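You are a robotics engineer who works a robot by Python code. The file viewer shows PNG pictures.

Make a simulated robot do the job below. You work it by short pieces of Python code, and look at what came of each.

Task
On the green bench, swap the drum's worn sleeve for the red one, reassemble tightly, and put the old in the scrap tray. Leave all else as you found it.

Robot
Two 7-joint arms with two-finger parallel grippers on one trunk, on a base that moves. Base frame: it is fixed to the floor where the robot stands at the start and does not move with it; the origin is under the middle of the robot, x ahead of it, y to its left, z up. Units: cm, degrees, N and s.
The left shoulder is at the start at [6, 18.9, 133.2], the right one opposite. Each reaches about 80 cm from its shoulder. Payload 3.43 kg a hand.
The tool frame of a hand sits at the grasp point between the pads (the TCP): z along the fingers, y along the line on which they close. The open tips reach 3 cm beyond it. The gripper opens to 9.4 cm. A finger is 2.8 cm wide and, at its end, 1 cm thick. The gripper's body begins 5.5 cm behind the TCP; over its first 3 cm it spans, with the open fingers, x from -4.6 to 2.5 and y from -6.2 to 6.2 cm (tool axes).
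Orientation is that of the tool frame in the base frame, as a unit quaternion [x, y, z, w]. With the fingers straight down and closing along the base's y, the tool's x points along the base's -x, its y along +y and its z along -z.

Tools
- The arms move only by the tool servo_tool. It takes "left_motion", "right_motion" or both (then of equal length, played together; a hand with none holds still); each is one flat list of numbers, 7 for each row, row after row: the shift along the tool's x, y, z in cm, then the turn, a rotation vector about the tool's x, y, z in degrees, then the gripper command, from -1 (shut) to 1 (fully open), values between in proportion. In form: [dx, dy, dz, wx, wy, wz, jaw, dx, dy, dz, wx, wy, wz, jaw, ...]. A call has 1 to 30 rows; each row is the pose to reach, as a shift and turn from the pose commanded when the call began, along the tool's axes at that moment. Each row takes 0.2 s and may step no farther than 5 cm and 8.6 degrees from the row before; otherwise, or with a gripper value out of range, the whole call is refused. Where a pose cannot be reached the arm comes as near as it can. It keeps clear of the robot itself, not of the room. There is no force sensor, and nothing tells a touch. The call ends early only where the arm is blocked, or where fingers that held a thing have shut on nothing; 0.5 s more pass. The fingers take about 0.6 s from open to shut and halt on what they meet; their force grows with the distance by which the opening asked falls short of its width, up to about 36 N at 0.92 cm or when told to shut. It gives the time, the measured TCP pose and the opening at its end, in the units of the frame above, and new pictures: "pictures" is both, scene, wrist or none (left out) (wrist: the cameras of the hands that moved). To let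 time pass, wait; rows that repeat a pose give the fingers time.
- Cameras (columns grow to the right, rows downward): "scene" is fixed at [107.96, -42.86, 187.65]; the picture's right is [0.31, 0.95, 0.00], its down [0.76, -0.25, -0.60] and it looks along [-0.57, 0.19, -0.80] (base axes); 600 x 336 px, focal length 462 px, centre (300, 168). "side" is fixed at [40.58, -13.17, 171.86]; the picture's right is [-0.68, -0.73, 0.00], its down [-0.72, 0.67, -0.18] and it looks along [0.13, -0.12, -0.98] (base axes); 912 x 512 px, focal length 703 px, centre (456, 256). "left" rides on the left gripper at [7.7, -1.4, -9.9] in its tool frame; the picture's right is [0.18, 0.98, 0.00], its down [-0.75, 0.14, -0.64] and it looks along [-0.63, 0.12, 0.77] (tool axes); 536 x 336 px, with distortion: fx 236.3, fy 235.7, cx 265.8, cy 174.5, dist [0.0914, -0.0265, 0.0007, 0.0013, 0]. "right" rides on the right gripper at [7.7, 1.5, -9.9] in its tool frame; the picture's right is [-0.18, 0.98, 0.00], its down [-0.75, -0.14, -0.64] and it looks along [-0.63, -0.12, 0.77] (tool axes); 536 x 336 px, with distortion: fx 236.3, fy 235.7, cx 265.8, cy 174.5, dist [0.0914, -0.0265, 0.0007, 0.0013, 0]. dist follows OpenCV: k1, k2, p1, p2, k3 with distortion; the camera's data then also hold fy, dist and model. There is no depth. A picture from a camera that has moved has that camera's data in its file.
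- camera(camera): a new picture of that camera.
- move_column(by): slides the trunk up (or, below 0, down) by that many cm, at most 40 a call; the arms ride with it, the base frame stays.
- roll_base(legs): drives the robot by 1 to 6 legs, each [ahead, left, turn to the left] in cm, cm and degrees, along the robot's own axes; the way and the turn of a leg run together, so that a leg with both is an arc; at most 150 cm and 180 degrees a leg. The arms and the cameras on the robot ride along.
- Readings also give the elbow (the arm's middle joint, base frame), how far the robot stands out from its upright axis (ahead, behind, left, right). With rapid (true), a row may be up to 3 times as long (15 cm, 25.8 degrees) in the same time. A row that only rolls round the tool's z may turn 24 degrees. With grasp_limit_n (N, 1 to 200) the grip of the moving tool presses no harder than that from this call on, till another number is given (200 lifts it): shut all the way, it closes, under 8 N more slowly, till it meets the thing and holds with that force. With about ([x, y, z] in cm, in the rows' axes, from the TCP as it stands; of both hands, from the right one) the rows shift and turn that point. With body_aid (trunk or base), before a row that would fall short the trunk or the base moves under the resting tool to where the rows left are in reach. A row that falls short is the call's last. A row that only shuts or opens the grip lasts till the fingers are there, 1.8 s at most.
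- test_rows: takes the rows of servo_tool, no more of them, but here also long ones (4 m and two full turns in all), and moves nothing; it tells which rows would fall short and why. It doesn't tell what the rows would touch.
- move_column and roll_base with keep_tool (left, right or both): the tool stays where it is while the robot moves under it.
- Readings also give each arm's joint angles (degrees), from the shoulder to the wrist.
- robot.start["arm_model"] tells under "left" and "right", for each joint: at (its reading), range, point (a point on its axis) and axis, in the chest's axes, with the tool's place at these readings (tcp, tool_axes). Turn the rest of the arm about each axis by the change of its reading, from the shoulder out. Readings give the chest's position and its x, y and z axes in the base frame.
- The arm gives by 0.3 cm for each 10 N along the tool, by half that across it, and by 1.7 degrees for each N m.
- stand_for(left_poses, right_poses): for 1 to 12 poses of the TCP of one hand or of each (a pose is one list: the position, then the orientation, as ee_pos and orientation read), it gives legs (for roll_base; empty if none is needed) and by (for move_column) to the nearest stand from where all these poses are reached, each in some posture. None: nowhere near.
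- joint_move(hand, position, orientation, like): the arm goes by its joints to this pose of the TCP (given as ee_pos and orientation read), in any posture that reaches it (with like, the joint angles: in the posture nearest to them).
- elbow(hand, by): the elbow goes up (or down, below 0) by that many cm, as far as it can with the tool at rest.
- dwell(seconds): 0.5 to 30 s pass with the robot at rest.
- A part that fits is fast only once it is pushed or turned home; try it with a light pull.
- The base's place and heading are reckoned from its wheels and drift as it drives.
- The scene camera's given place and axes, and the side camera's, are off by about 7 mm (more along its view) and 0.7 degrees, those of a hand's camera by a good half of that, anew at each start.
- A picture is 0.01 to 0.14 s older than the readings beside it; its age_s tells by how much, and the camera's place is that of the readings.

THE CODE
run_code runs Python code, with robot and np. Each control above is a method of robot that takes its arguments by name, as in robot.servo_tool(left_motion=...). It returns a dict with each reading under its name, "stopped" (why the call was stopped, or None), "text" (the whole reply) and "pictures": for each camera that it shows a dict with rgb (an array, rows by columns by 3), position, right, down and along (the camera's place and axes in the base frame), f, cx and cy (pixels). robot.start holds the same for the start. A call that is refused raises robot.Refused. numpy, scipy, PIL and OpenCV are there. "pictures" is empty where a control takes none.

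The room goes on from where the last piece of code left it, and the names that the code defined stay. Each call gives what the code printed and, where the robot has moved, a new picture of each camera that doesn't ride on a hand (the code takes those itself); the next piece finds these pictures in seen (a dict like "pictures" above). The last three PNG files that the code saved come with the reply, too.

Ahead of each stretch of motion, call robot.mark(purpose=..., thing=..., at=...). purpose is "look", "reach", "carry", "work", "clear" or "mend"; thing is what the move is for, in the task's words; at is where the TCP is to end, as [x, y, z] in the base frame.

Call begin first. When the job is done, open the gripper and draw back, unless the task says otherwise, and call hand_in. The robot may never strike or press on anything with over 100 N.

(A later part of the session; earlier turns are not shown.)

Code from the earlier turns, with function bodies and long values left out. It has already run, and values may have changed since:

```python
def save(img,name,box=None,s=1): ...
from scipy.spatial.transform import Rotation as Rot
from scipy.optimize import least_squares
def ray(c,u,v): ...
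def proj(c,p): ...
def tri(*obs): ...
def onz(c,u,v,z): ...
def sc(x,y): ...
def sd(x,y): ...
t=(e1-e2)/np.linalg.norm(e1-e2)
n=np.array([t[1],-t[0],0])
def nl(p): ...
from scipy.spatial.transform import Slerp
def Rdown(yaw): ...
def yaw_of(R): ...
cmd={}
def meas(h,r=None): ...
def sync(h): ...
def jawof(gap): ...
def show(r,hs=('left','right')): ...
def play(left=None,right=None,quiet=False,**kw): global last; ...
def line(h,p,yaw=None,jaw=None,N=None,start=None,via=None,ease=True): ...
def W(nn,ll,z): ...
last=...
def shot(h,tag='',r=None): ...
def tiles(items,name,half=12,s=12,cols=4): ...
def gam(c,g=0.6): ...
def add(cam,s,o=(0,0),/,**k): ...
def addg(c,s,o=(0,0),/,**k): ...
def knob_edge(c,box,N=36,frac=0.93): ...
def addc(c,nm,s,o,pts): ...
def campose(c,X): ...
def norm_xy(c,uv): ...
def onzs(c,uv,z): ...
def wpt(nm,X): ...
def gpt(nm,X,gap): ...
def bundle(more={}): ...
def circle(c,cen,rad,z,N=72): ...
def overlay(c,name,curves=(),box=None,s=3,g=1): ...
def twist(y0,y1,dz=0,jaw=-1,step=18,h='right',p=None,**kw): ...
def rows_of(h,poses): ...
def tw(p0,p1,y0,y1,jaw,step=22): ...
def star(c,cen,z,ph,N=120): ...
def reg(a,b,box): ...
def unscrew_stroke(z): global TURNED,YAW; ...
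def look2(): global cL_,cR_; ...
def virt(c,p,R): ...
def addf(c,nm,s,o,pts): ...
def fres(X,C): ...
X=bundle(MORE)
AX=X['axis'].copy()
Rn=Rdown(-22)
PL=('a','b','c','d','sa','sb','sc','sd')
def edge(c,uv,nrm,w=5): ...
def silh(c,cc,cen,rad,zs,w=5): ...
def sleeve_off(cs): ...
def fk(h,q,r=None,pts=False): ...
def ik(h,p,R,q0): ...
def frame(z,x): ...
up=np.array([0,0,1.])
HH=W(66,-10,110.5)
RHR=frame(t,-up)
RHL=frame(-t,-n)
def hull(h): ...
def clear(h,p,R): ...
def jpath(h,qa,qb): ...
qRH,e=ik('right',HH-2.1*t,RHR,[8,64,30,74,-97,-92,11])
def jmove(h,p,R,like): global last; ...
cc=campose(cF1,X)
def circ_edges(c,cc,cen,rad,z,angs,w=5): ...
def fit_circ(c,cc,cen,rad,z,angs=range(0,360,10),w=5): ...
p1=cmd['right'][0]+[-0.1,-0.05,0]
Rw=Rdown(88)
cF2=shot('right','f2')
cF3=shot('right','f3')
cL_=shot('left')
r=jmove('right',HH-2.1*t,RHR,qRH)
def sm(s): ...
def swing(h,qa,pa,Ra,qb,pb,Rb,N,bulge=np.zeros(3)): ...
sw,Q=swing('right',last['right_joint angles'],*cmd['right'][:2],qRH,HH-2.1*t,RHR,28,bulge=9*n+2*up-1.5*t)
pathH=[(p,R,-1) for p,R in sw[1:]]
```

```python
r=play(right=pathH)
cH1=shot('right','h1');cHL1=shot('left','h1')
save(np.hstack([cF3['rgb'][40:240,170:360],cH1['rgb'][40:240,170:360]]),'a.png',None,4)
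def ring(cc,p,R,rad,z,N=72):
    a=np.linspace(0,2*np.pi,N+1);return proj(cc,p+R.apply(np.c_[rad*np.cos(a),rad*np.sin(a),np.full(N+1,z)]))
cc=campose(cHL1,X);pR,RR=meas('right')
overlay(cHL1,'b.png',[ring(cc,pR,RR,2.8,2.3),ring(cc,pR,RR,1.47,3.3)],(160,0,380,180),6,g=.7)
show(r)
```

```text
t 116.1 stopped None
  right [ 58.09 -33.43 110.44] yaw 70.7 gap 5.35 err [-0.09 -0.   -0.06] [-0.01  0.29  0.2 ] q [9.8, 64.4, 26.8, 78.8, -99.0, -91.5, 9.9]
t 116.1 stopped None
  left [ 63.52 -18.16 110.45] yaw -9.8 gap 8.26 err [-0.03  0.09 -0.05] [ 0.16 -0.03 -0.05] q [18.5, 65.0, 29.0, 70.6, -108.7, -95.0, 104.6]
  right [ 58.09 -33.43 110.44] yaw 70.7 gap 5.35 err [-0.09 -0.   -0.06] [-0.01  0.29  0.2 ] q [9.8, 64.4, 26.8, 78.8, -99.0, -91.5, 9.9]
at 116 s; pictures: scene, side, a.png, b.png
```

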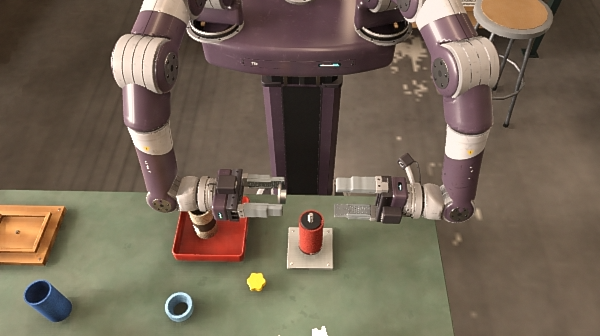

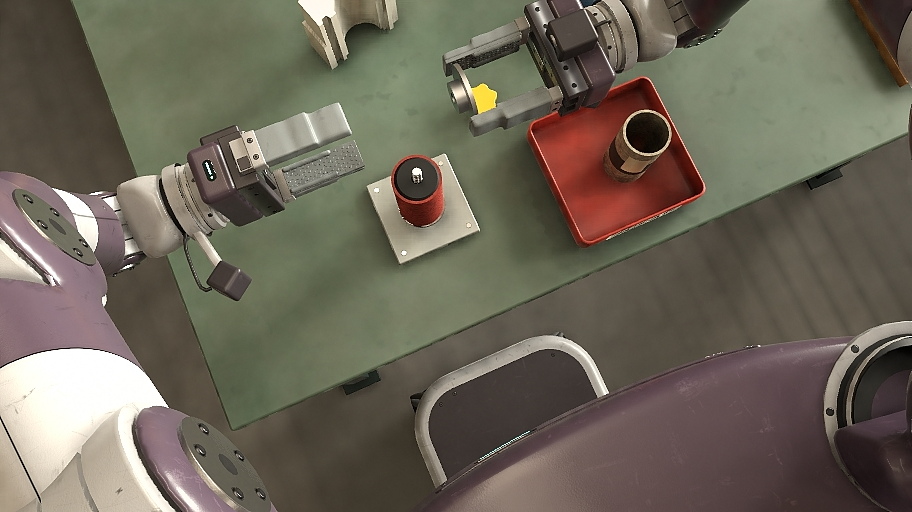

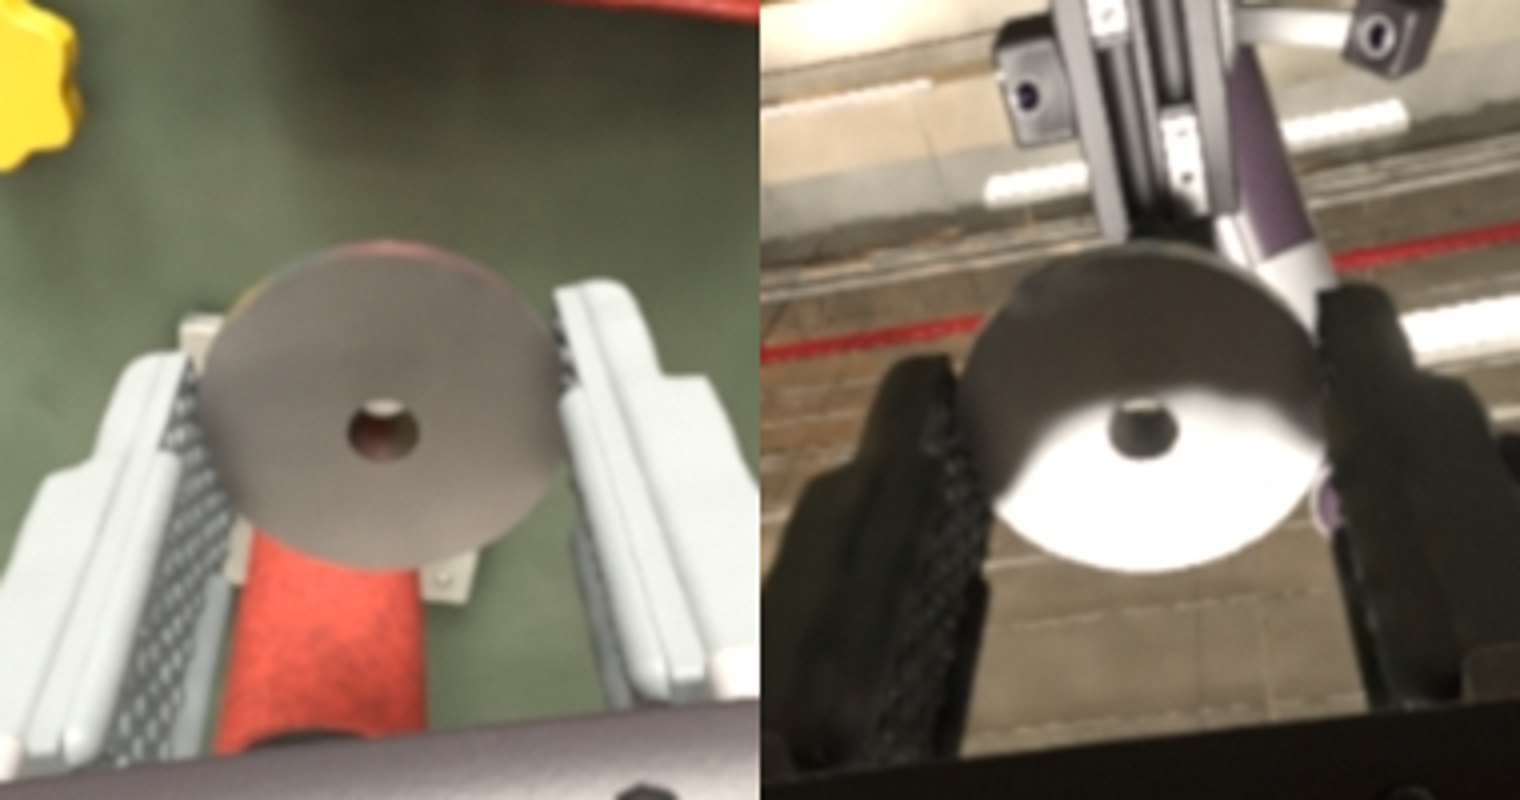

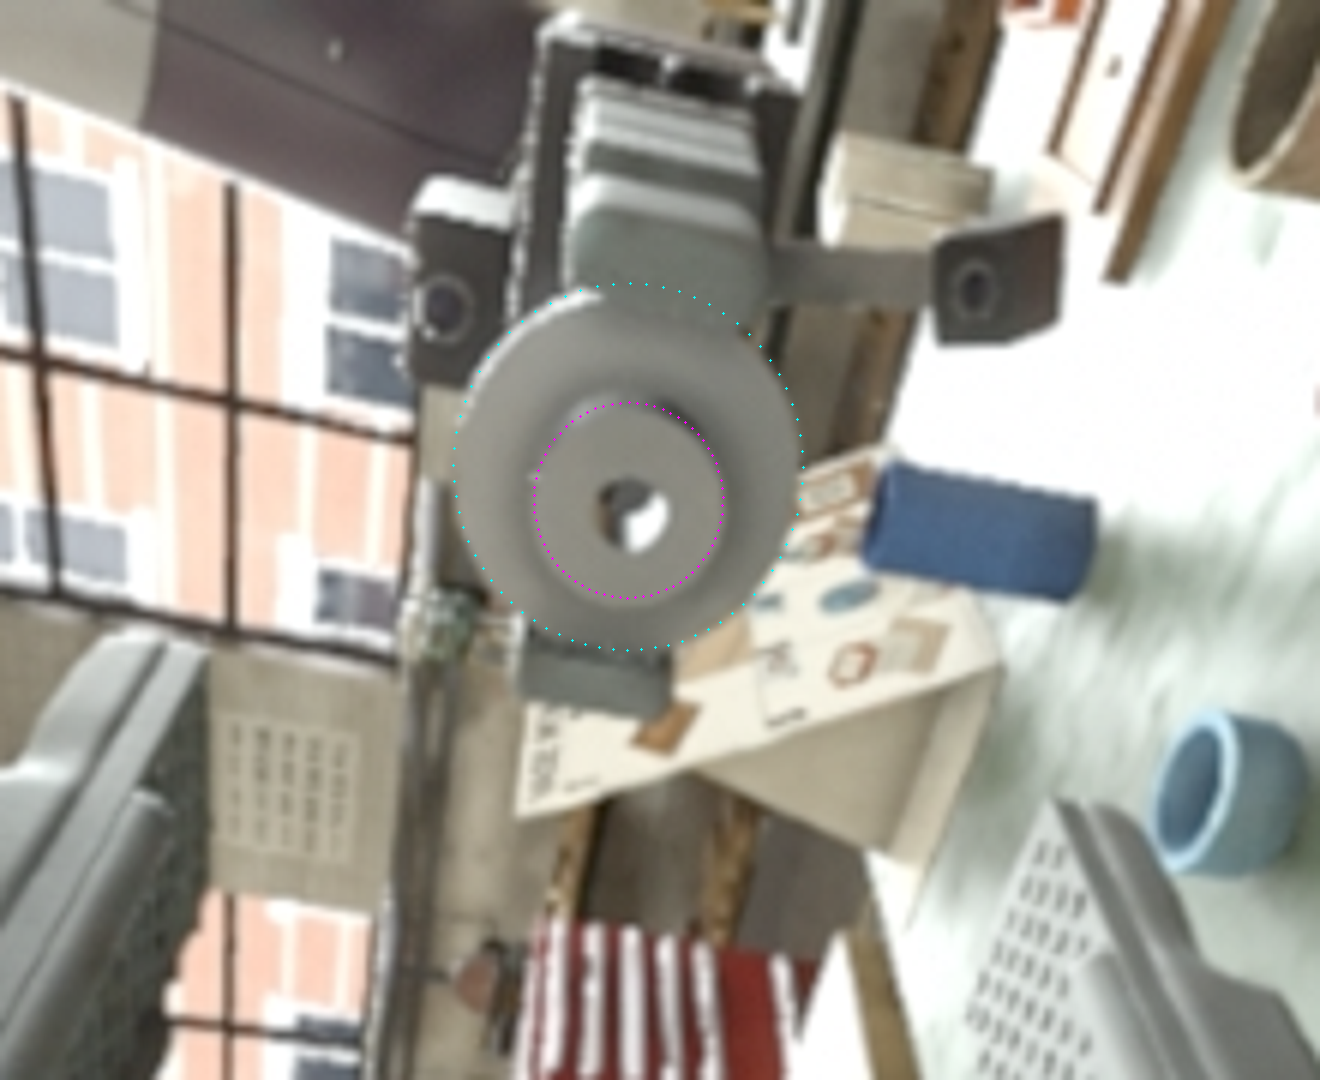

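```python
robot.mark(purpose='mend',thing="the washer (left hand takes it by the rim)",at=[float(x) for x in HH+2.1*t])
pl=line('left',HH+2.1*t+[-0.05,-0.05,0],N=10,jaw=jawof(7.2))
tr=robot.test_rows(left_motion=rows_of('left',pl))['text'];print(tr)
if tr.startswith('every'):
    r=play(left=pl);show(r)
cH2=shot('right','h2');cHL2=shot('left','h2')
cc=campose(cHL2,X);pL,RL=meas('left')
overlay(cHL2,'b.png',[ring(cc,pL,RL,2.8,1.9),ring(cc,pL,RL,1.47,0.8),ring(cc,pL,RL,.52,0.8,20)],(150,40,390,240),5,g=.7)
save(gam(cH2)['rgb'],'a.png',(150,40,390,240),4)
save(robot.camera(camera='side')['pictures']['side']['rgb'],'c.png',(390,30,530,170),6)
```

```text
every row is in reach
t 119.1 stopped None
  left [ 59.62 -29.51 110.54] yaw 80.3 gap 7.22 err [0.09 0.01 0.04] [0.05 0.32 0.11] q [1.4, 62.1, 31.7, 75.1, -91.9, -90.3, 101.2]
t 119.1 stopped None
  left [ 59.62 -29.51 110.54] yaw 80.3 gap 7.22 err [0.09 0.01 0.04] [0.05 0.32 0.11] q [1.4, 62.1, 31.7, 75.1, -91.9, -90.3, 101.2]
  right [ 58.14 -33.49 110.39] yaw 70.5 gap 5.35 err [-0.04 -0.06 -0.11] [-0.01  0.29 -0.03] q [9.8, 64.4, 26.8, 78.8, -99.0, -91.5, 9.9]
at 119 s; pictures: scene, side, b.png, a.png, c.png
```

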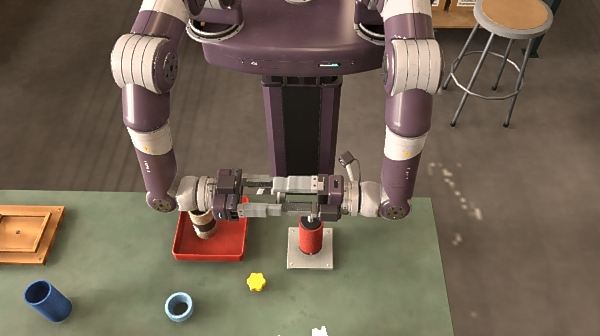

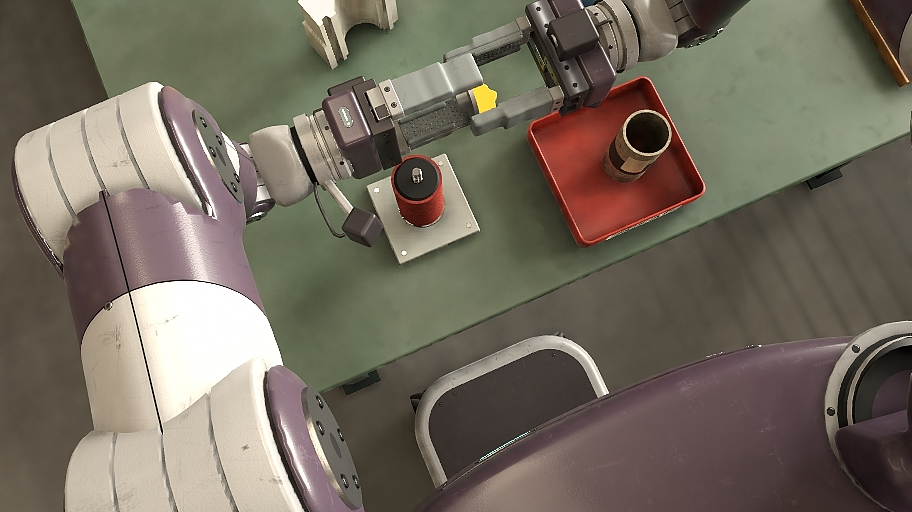

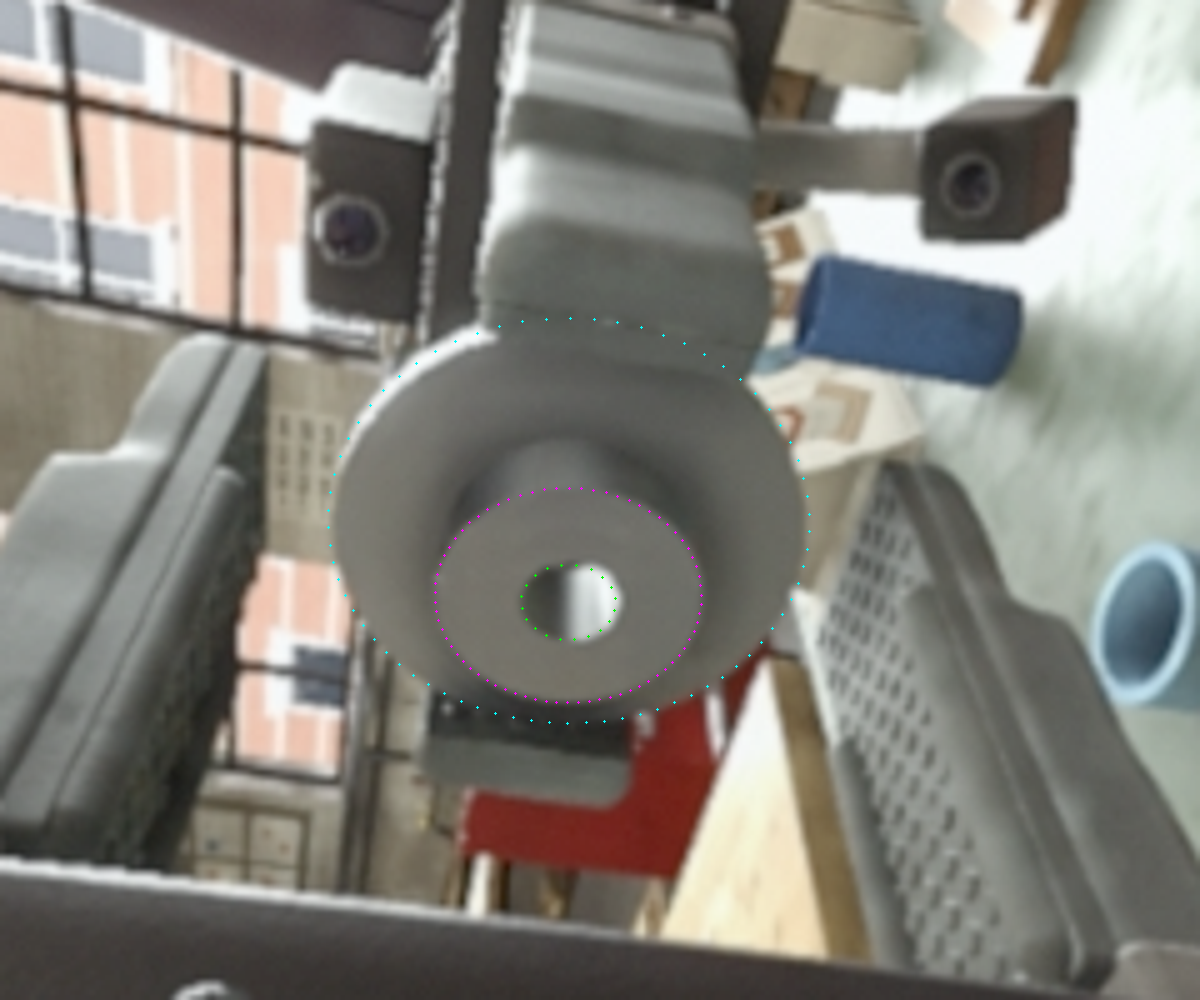

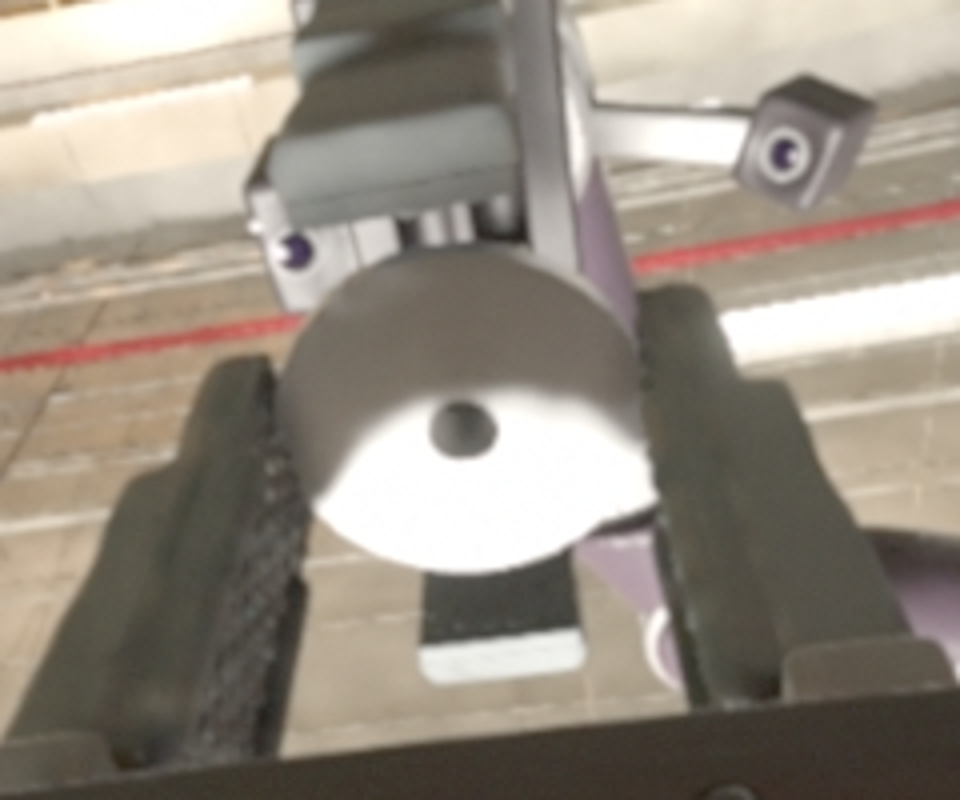

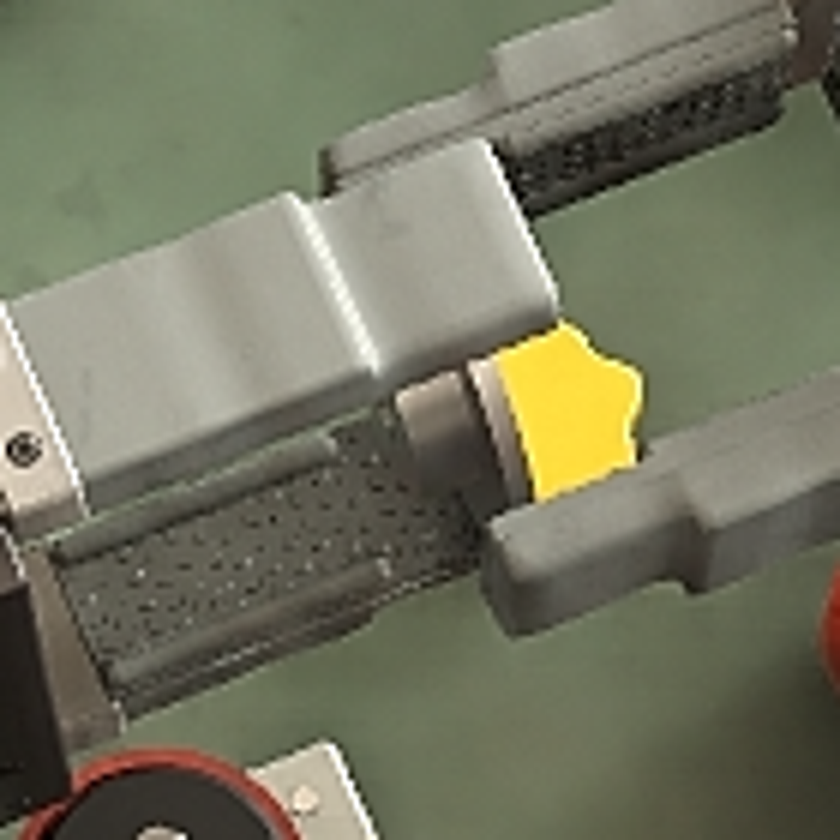

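```python
pl0=cmd['left'][0]
r=play(left=[(pl0-[0,0,.04],RHL,jawof(6.4)),(pl0-[0,0,.04],RHL,-1)],grasp_limit_n=28);cHL3=shot('left','h3')
if not r['stopped'] and 5.2<r['left_finger_gap']<5.7:
    robot.mark(purpose='clear',thing="the washer (right hand lets go)",at=[float(x) for x in HH-10*t+2*up])
    p0=cmd['right'][0]
    rows=[(p0,RHR,jawof(7.0))];rows+=line('right',HH-10*t+2*up+1*n,N=6,start=rows[-1],via=[p0-4*t])
    r=play(right=rows);show(r)
cHL4=shot('left','h4');cc=campose(cHL4,X);pL,RL=meas('left')
overlay(cHL4,'b.png',[ring(cc,pL,RL,2.8,1.9),ring(cc,pL,RL,1.47,0.8),ring(cc,pL,RL,.52,0.8,20)],(150,40,390,240),5,g=.7)
```

```text
t 120.4 stopped None
  left [ 59.6  -29.48 110.49] yaw -54.7 gap 5.37 err [0.07 0.04 0.03] [ 0.13 -0.19  0.11] q [1.5, 62.2, 31.7, 75.0, -92.0, -90.3, 100.8]
t 123.1 stopped None
  right [ 56.49 -41.33 112.39] yaw 70.5 gap 7.03 err [ 0.   -0.12 -0.11] [0.06 0.34 0.04] q [20.3, 64.3, 23.8, 75.6, -108.8, -95.3, 15.6]
t 123.1 stopped None
  left [ 59.52 -29.65 110.4 ] yaw -9.7 gap 5.37 err [-0.01 -0.13 -0.06] [ 0.16 -0.03  0.11] q [1.4, 62.2, 31.7, 75.0, -92.0, -90.3, 100.9]
  right [ 56.49 -41.33 112.39] yaw 70.5 gap 7.03 err [ 0.   -0.12 -0.11] [0.06 0.34 0.04] q [20.3, 64.3, 23.8, 75.6, -108.8, -95.3, 15.6]
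at 123 s; pictures: scene, side, b.png
```

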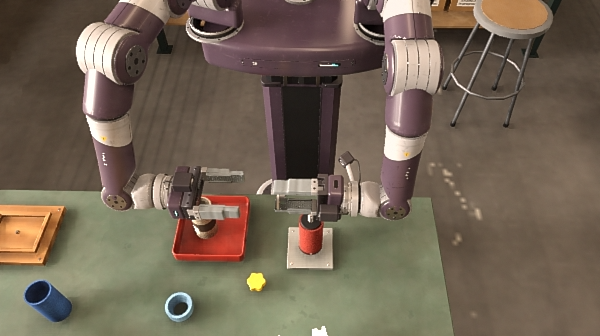

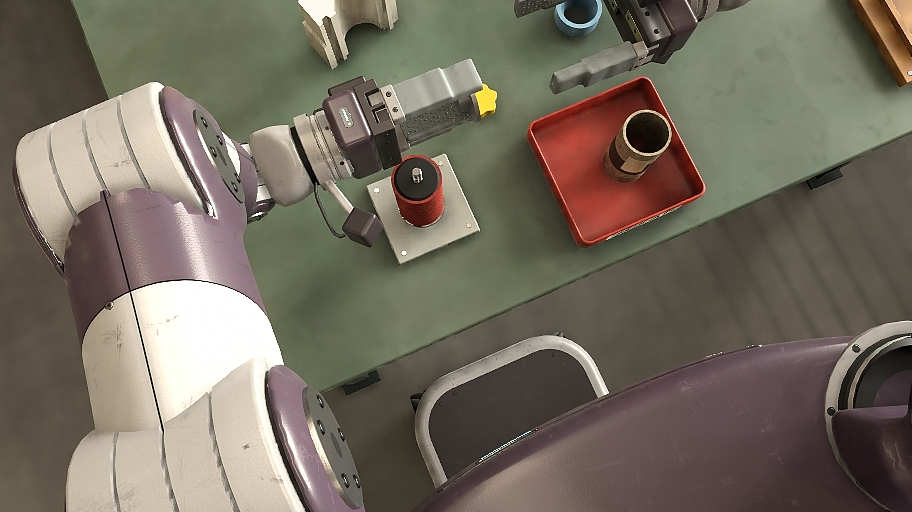

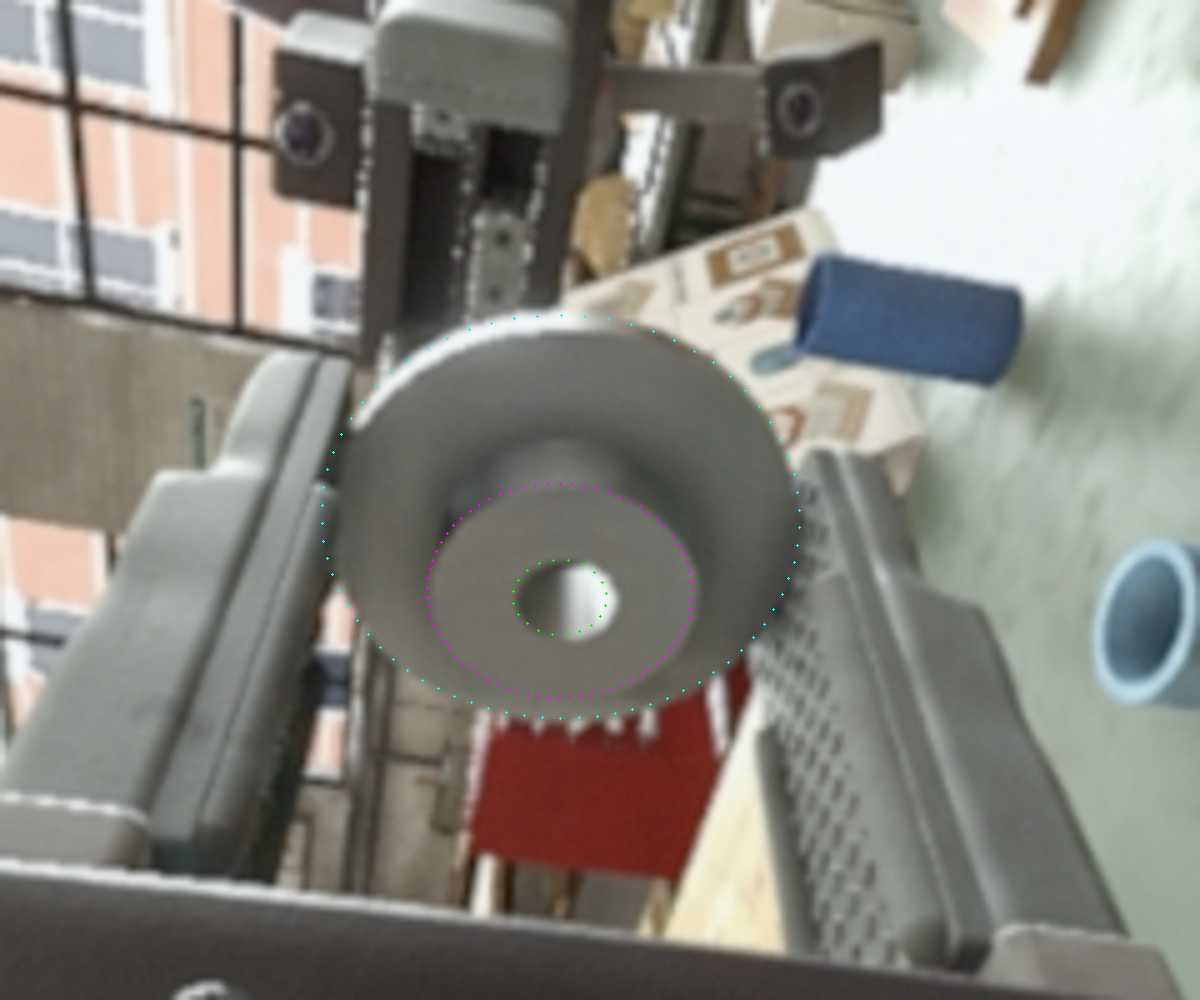

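```python
def swing(h,qa,pa,Ra,qb,pb,Rb,N,bulge=np.zeros(3),s0=0.3):
    qa=np.array(qa,float);qb=np.array(qb,float);out=[];Q=[]
    ea=pa-fk(h,qa)[0];eb=pb-fk(h,qb)[0];ra=(Ra*fk(h,qa)[1].inv()).as_rotvec();rb=(Rb*fk(h,qb)[1].inv()).as_rotvec()
    for i in range(N+1):
        s=i/N;s=.6*s+.4*sm(s);q=qa+(qb-qa)*s
        u=np.clip((s-s0)/(1-s0),0,1);u=.5*u+.5*sm(u)
        q[4]=qa[4]*(1-sm(s/.1))+qb[4]*u;q[6]=qa[6]-qb[4]*u*.8+(qb[6]-qa[6]+qb[4]*.8)*s
        p=pa+(pb-pa)*s+bulge*np.sin(np.pi*s);e=ea*(1-s)+eb*s
        x=least_squares(lambda x:np.r_[fk(h,np.r_[x,q[4:]])[0]+e-p,(x[2]-q[2])*.05],q[:4]).x;q[:4]=x
        out.append((p,Rot.from_rotvec(ra*(1-s)+rb*s)*fk(h,q)[1]));Q.append(q)
    return out,np.array(Q)
offL=np.array([0.08,0.17,0])
pLa=np.array([*AX,105.5])+offL;qLa,e=ik('left',pLa,Rn,[-23,36,30,92,0,22,20]);print(qLa,e)
pRa=np.array([53.5,-45.5,109.]);qRa,e=ik('right',pRa,Rdown(145),[-3,30,30,95,0,22,-160]);print(qRa,e)
swL,QL=swing('left',qLa,pLa,Rn,last['left_joint angles'],*cmd['left'][:2],28,bulge=7*n+2*up+2*t)
swR,QR=swing('right',qRa,pRa,Rdown(145),last['right_joint angles'],*cmd['right'][:2],28,bulge=6*n-2*t)
swL=swL[::-1];swR=swR[::-1]
for i in range(1,29,2):
    gl=swL[i][0]+swL[i][1].apply(hull('left'));gr=swR[i][0]+swR[i][1].apply(hull('right'))
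    print(nl(swL[i][0]),*clear('left',*swL[i]),nl(swR[i][0]),*clear('right',*swR[i]),'gap',round(np.linalg.norm(gl[:,None]-gr[None],axis=2).min(),1),[round(float(np.degrees((s[i][1]*s[i-1][1].inv()).magnitude())),1) for s in (swL,swR)])
pl=[(p,R,-1) for p,R in swL[1:]];pr=[(p,R,jawof(7.0)) for p,R in swR[1:]]
pl+=[(pLa-[0,0,1.0],Rn,-1),(pLa-[0,0,1.8],Rn,-1)];pr+=[pr[-1]]*2
print(robot.test_rows(right_motion=rows_of('right',pr),left_motion=rows_of('left',pl))['text'])
```

```text
[-22.76  36.44  29.97  90.8   -0.12  22.76  19.65] 4.1833984495104116e-05
[  -1.61   29.12   30.     96.48    0.09   24.36 -162.25] 0.00010833404552607749
[ 66.43  -7.72 110.49] 4.2 19.5 104.4 [ 67.4  -20.26 112.42] 16.6 6.9 102.0 gap 6.3 [3.4, 4.5]
[ 67.49  -7.14 110.56] 4.8 20.8 104.1 [ 68.33 -20.87 112.23] 15.7 7.3 102.2 gap 6.6 [4.5, 6.0]
[ 68.68  -6.47 110.62] 5.6 22.6 103.9 [ 69.37 -21.57 112.01] 15.1 8.3 102.9 gap 7.1 [5.5, 7.3]
[ 69.86  -5.77 110.64] 6.6 24.6 103.8 [ 70.42 -22.31 111.76] 15.4 10.4 104.4 gap 8.1 [6.2, 8.5]
[ 70.9   -5.07 110.6 ] 7.9 25.8 103.9 [ 71.34 -23.05 111.48] 15.9 13.4 105.3 gap 9.5 [6.6, 9.4]
[ 71.65  -4.44 110.45] 8.8 25.5 104.2 [ 72.01 -23.72 111.2 ] 17.3 13.2 104.5 gap 10.8 [6.3, 9.6]
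[ 71.96  -3.92 110.17] 9.6 25.0 104.5 [ 72.31 -24.29 110.9 ] 19.5 13.0 104.5 gap 10.8 [5.5, 8.8]
[ 71.79  -3.53 109.75] 9.7 24.4 104.7 [ 72.19 -24.72 110.6 ] 21.2 12.1 104.4 gap 10.7 [4.4, 7.2]
[ 71.12  -3.29 109.19] 9.0 23.7 104.6 [ 71.66 -25.01 110.3 ] 21.1 11.5 104.7 gap 9.8 [3.7, 5.7]
[ 70.04  -3.18 108.52] 7.9 22.8 104.2 [ 70.76 -25.16 110.02] 19.8 11.1 105.0 gap 9.2 [3.4, 4.8]
[ 68.68  -3.17 107.79] 6.5 21.8 103.8 [ 69.62 -25.21 109.74] 18.2 10.8 105.3 gap 9.0 [3.5, 4.8]
[ 67.19  -3.23 107.06] 5.4 20.8 103.3 [ 68.38 -25.19 109.49] 16.8 10.6 105.6 gap 8.8 [3.3, 4.5]
[ 65.74  -3.32 106.36] 4.5 20.0 102.9 [ 67.16 -25.13 109.27] 15.8 10.6 105.8 gap 8.5 [3.1, 4.1]
[ 64.46  -3.41 105.76] 4.1 19.4 102.6 [ 66.08 -25.07 109.08] 15.1 10.7 106.0 gap 8.3 [2.6, 3.4]
every row is in reach
at 123 s; pictures: scene, side
```

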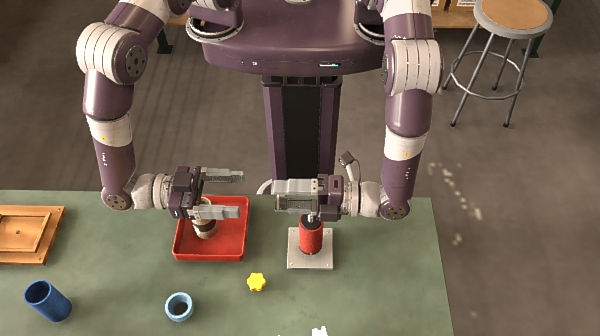

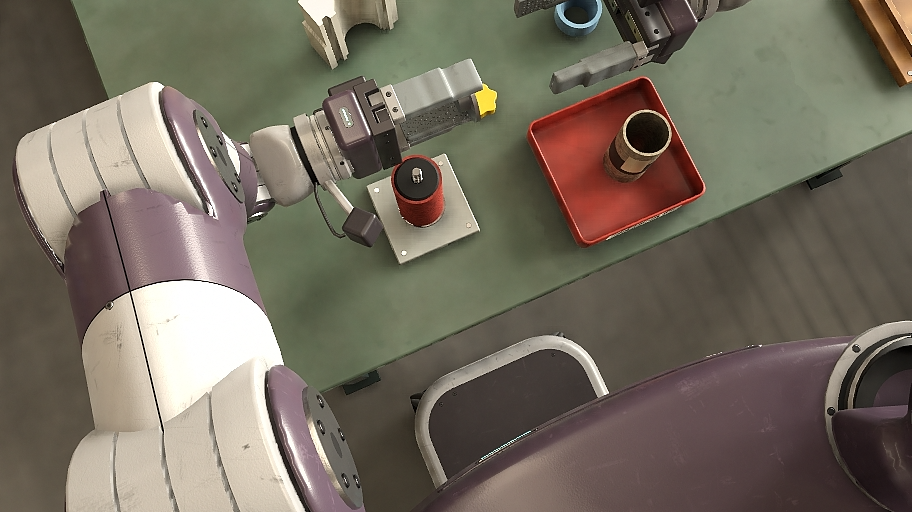

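```python
def retime(sw,N):
    d=np.r_[0,np.cumsum([np.degrees((b[1]*a[1].inv()).magnitude())+np.linalg.norm(b[0]-a[0]) for a,b in zip(sw,sw[1:])])];d/=d[-1]
    sl=Slerp(d,Rot.concatenate([R for _,R in sw]));Pp=np.array([p for p,_ in sw]);out=[]
    v=np.minimum(1,np.minimum(np.arange(1,N+1),np.arange(N,0,-1))/4+.2);ss=np.clip(np.cumsum(v)/v.sum(),0,1)
    for s in ss: out.append((np.array([np.interp(s,d,Pp[:,k]) for k in range(3)]),sl(s)))
    return out
pr=[(p,R,jawof(7.0)) for p,R in retime(swR,28)];pr+=[pr[-1]]*2
print(max(np.degrees((b[1]*a[1].inv()).magnitude()) for a,b in zip(pr,pr[1:])))
robot.mark(purpose='carry',thing="the washer (back onto the drum's stud)",at=[float(AX[0]),float(AX[1]),101.0])
r=play(left=pl,right=pr)
cP1=shot('left','p1');cRP1=shot('right','p1');pL,RL=meas('left')
cc=campose(cP1,X);overlay(cP1,'a.png',[circle(cc,AX,2.8,pL[2]-1.9),circle(cc,AX,1.47,pL[2]-.8),circle(cc,AX,2.74,97.88),proj(cc,[wpt(k,X) for k in PL])],(170,0,370,200),6,g=.8)
cc=campose(cRP1,X);overlay(cRP1,'b.png',[circle(cc,AX,2.8,pL[2]-1.9),circle(cc,AX,1.47,pL[2]-.8),circle(cc,AX,2.74,97.88),proj(cc,[wpt(k,X) for k in PL])],(10,70,210,270),6,g=.8)
```

```text
7.046612025306574
t 129.4 stopped None
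  left [ 59.04 -24.55 103.67] yaw -21.8 gap 5.37 err [-0.05  0.02 -0.03] [-0.34  0.07  0.21] q [-22.5, 35.6, 38.2, 83.8, 0.7, 22.3, 18.8]
  right [ 53.42 -45.59 108.87] yaw 144.8 gap 7.03 err [-0.08 -0.09 -0.13] [ 0.29  0.15 -0.17] q [-1.6, 23.1, 42.2, 87.6, 0.3, 27.2, -162.3]
at 129 s; pictures: scene, side, a.png, b.png
```

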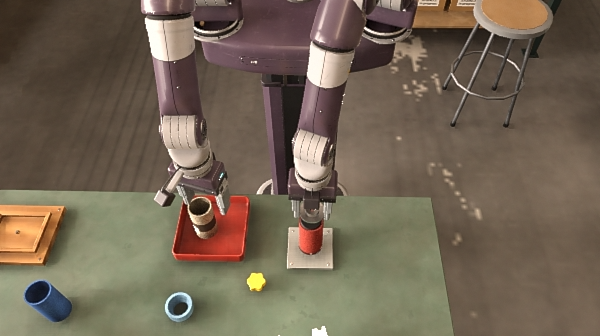

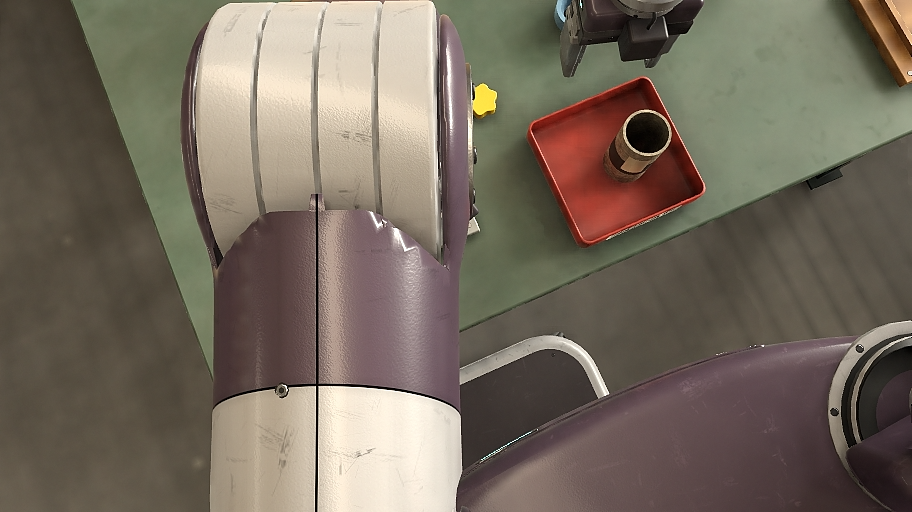

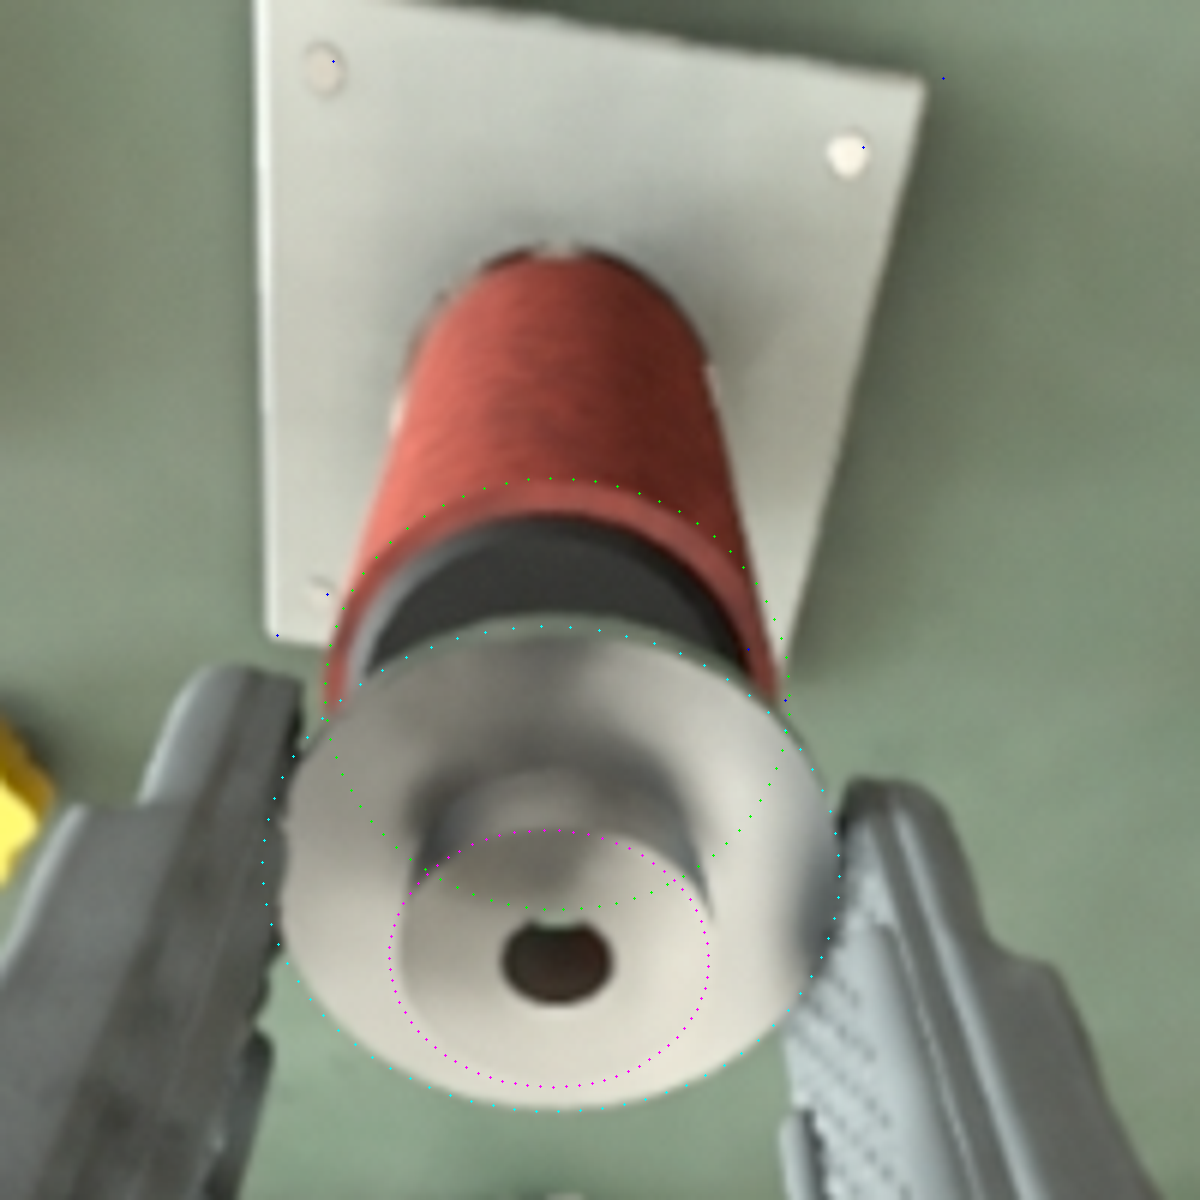

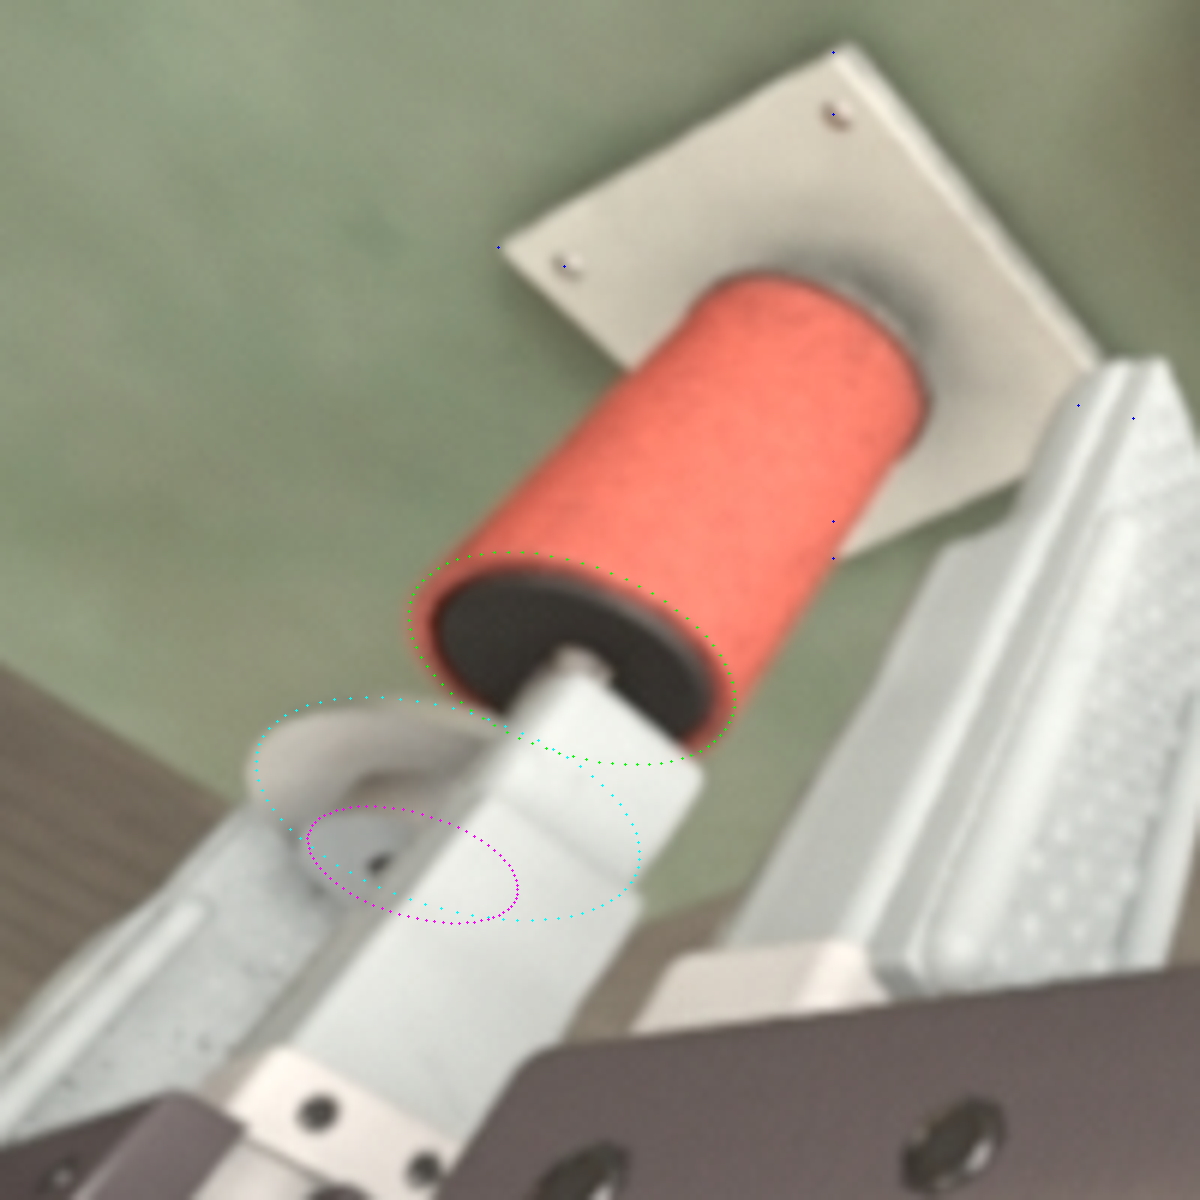

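```python
def plate_edges(c,cc,w=4):
    """edge points on the plate's top outline that are not hidden; returns (uv, side index)"""
    cs=[wpt(k,X) for k in 'abcd'];out=[]
    im=np.asarray(c['rgb']).astype(float)
    for i in range(4):
        a,b=cs[i],cs[(i+1)%4];nn=(a+b)/2-wpt('a',X)/2-wpt('c',X)/2;nn/=np.linalg.norm(nn)
        if (cc['position']-a)@nn>1.0: continue   # side face in view
        for s in np.linspace(.05,.95,12):
            p=a+(b-a)*s;u,u2,ui,uo=proj(cc,[p,p+(b-a)*.01,p-.5*nn,p+.6*nn]);tg=(u2-u)/np.linalg.norm(u2-u)
            if min(ui.min(),uo.min())<3 or max(ui[0],uo[0])>530 or max(ui[1],uo[1])>330: continue
            ci=im[int(ui[1]),int(ui[0])];co=im[int(uo[1]),int(uo[0])]
            if co[1]>co[2]+8 and co[1]>=co[0] and ci.min()>co.min()+25 and abs(ci[0]-ci[1])<25: out.append((edge(c,u,[-tg[1],tg[0]],w)[0],i))
    return out
def local_fit(views,z0,zs=.15,dims=None):
    """views: list of dict(c, pts=[(name,u,v)], fix=[(uv,rad,z)], mov=[(uv,rad,dz)])"""
    nv=len(views)
    def cam(i,x): c=views[i]['c'];return campose(c,{c['h']:X[c['h']],'n%d'%id(c):x[3+6*i:9+6*i]})
    def f(x):
        r=[[(x[2]-z0)/zs],x[3:]/np.tile([.08]*3+[.15]*3,nv)]
        for i,v in enumerate(views):
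            cc=cam(i,x);F=cc['f']
            for nm,u,w in v.get('pts',[]): r.append((proj(cc,wpt(nm,X))[0]-[u,w])/.4)
            for uv,rad,z in v.get('fix',[]):
                p,s=onzs(cc,uv,z);r.append((np.hypot(*(p[:,:2]-AX).T)-rad)*F/s/1.)
            for uv,rad,dz in v.get('mov',[]):
                p,s=onzs(cc,uv,x[2]+dz);r.append((np.hypot(*(p[:,:2]-AX-x[:2]).T)-rad)*F/s/1.)
        return np.concatenate(r)
    s=least_squares(f,np.r_[0,0,z0,np.zeros(6*nv)],loss='soft_l1');sd=np.sqrt(np.diag(np.linalg.inv(s.jac.T@s.jac)))
    print('offset',s.x[:2],'z %.2f'%s.x[2],'+-',sd[:3],'cams',s.x[3:],'rms %.2f'%np.sqrt(np.mean(s.fun**2)))
    return s.x,[cam(i,s.x) for i in range(nv)]
def screw(c,cc,nm,rad=.37):
    p=wpt(nm,X);uv=proj(cc,p)[0];return uv
ccL=campose(cP1,X);ccR=campose(cRP1,X);zt_=pL[2]-1.9
c0=AX+[.03,.07]
vL=dict(c=cP1,pts=[('sa',170+324/6,68/6),('sb',170+848/6,154/6),('b',170+927/6,82/6),('d',170+267/6,641/6)],
  fix=[(circ_edges(cP1,ccL,AX,2.39,97.86,range(115,200,6),3),2.39,97.86),(circ_edges(cP1,ccL,AX,2.74,97.88,[70,75,80,250,255],3),2.74,97.88)],
  mov=[(circ_edges(cP1,ccL,c0,2.8,zt_,range(-85,30,6),3),2.8,0)])
vR=dict(c=cRP1,pts=[('sd',10+838/6,70+114/6),('sc',10+568/6,70+266/6),('c',10+500/6,70+246/6)],
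  fix=[(circ_edges(cRP1,ccR,AX,2.39,97.86,range(-170,40,8),3),2.39,97.86)],
  mov=[(circ_edges(cRP1,ccR,c0,2.8,zt_+.15,range(-35,25,5),3),2.8,0)])
x,cams=local_fit([vL],zt_)
x,cams=local_fit([vL,vR],zt_)
for dz in (1.0,1.1,1.2): print(dz,fit_circ(cP1,cams[0],AX+x[:2],.52,x[2]+dz,range(-150,110,10),3)[0]-[*AX,0])
overlay(cP1,'a.png',[circle(cams[0],AX+x[:2],2.8,x[2]),circle(cams[0],AX+x[:2],1.47,x[2]+1.1),circle(cams[0],AX,2.39,97.86),np.vstack([a[0] for a in vL['fix']+vL['mov']])],(200,65,330,195),9,g=.8)
overlay(cRP1,'b.png',[circle(cams[1],AX+x[:2],2.8,x[2]),circle(cams[1],AX+x[:2],1.47,x[2]+1.1),circle(cams[1],AX,2.39,97.86),np.vstack([a[0] for a in vR['fix']+vR['mov']]),circle(cams[1],AX+x[:2],.52,x[2]+1.1,20)],(35,150,145,240),10,g=.8)
```

```text
offset [-0.01  0.08] z 101.76 +- [0.13 0.05 0.14] cams [ 0.   -0.01  0.04  0.65  0.13 -0.03] rms 0.80
offset [-0.07  0.13] z 101.90 +- [0.04 0.04 0.06] cams [-0.    0.02  0.11  0.58  0.14 -0.03 -0.01  0.09  0.02 -0.04 -0.1   0.04] rms 0.74
1.0 [-0.    0.1   0.52]
1.1 [-0.07  0.11  0.51]
1.2 [-0.15  0.13  0.51]
at 129 s; pictures: a.png, b.png
```

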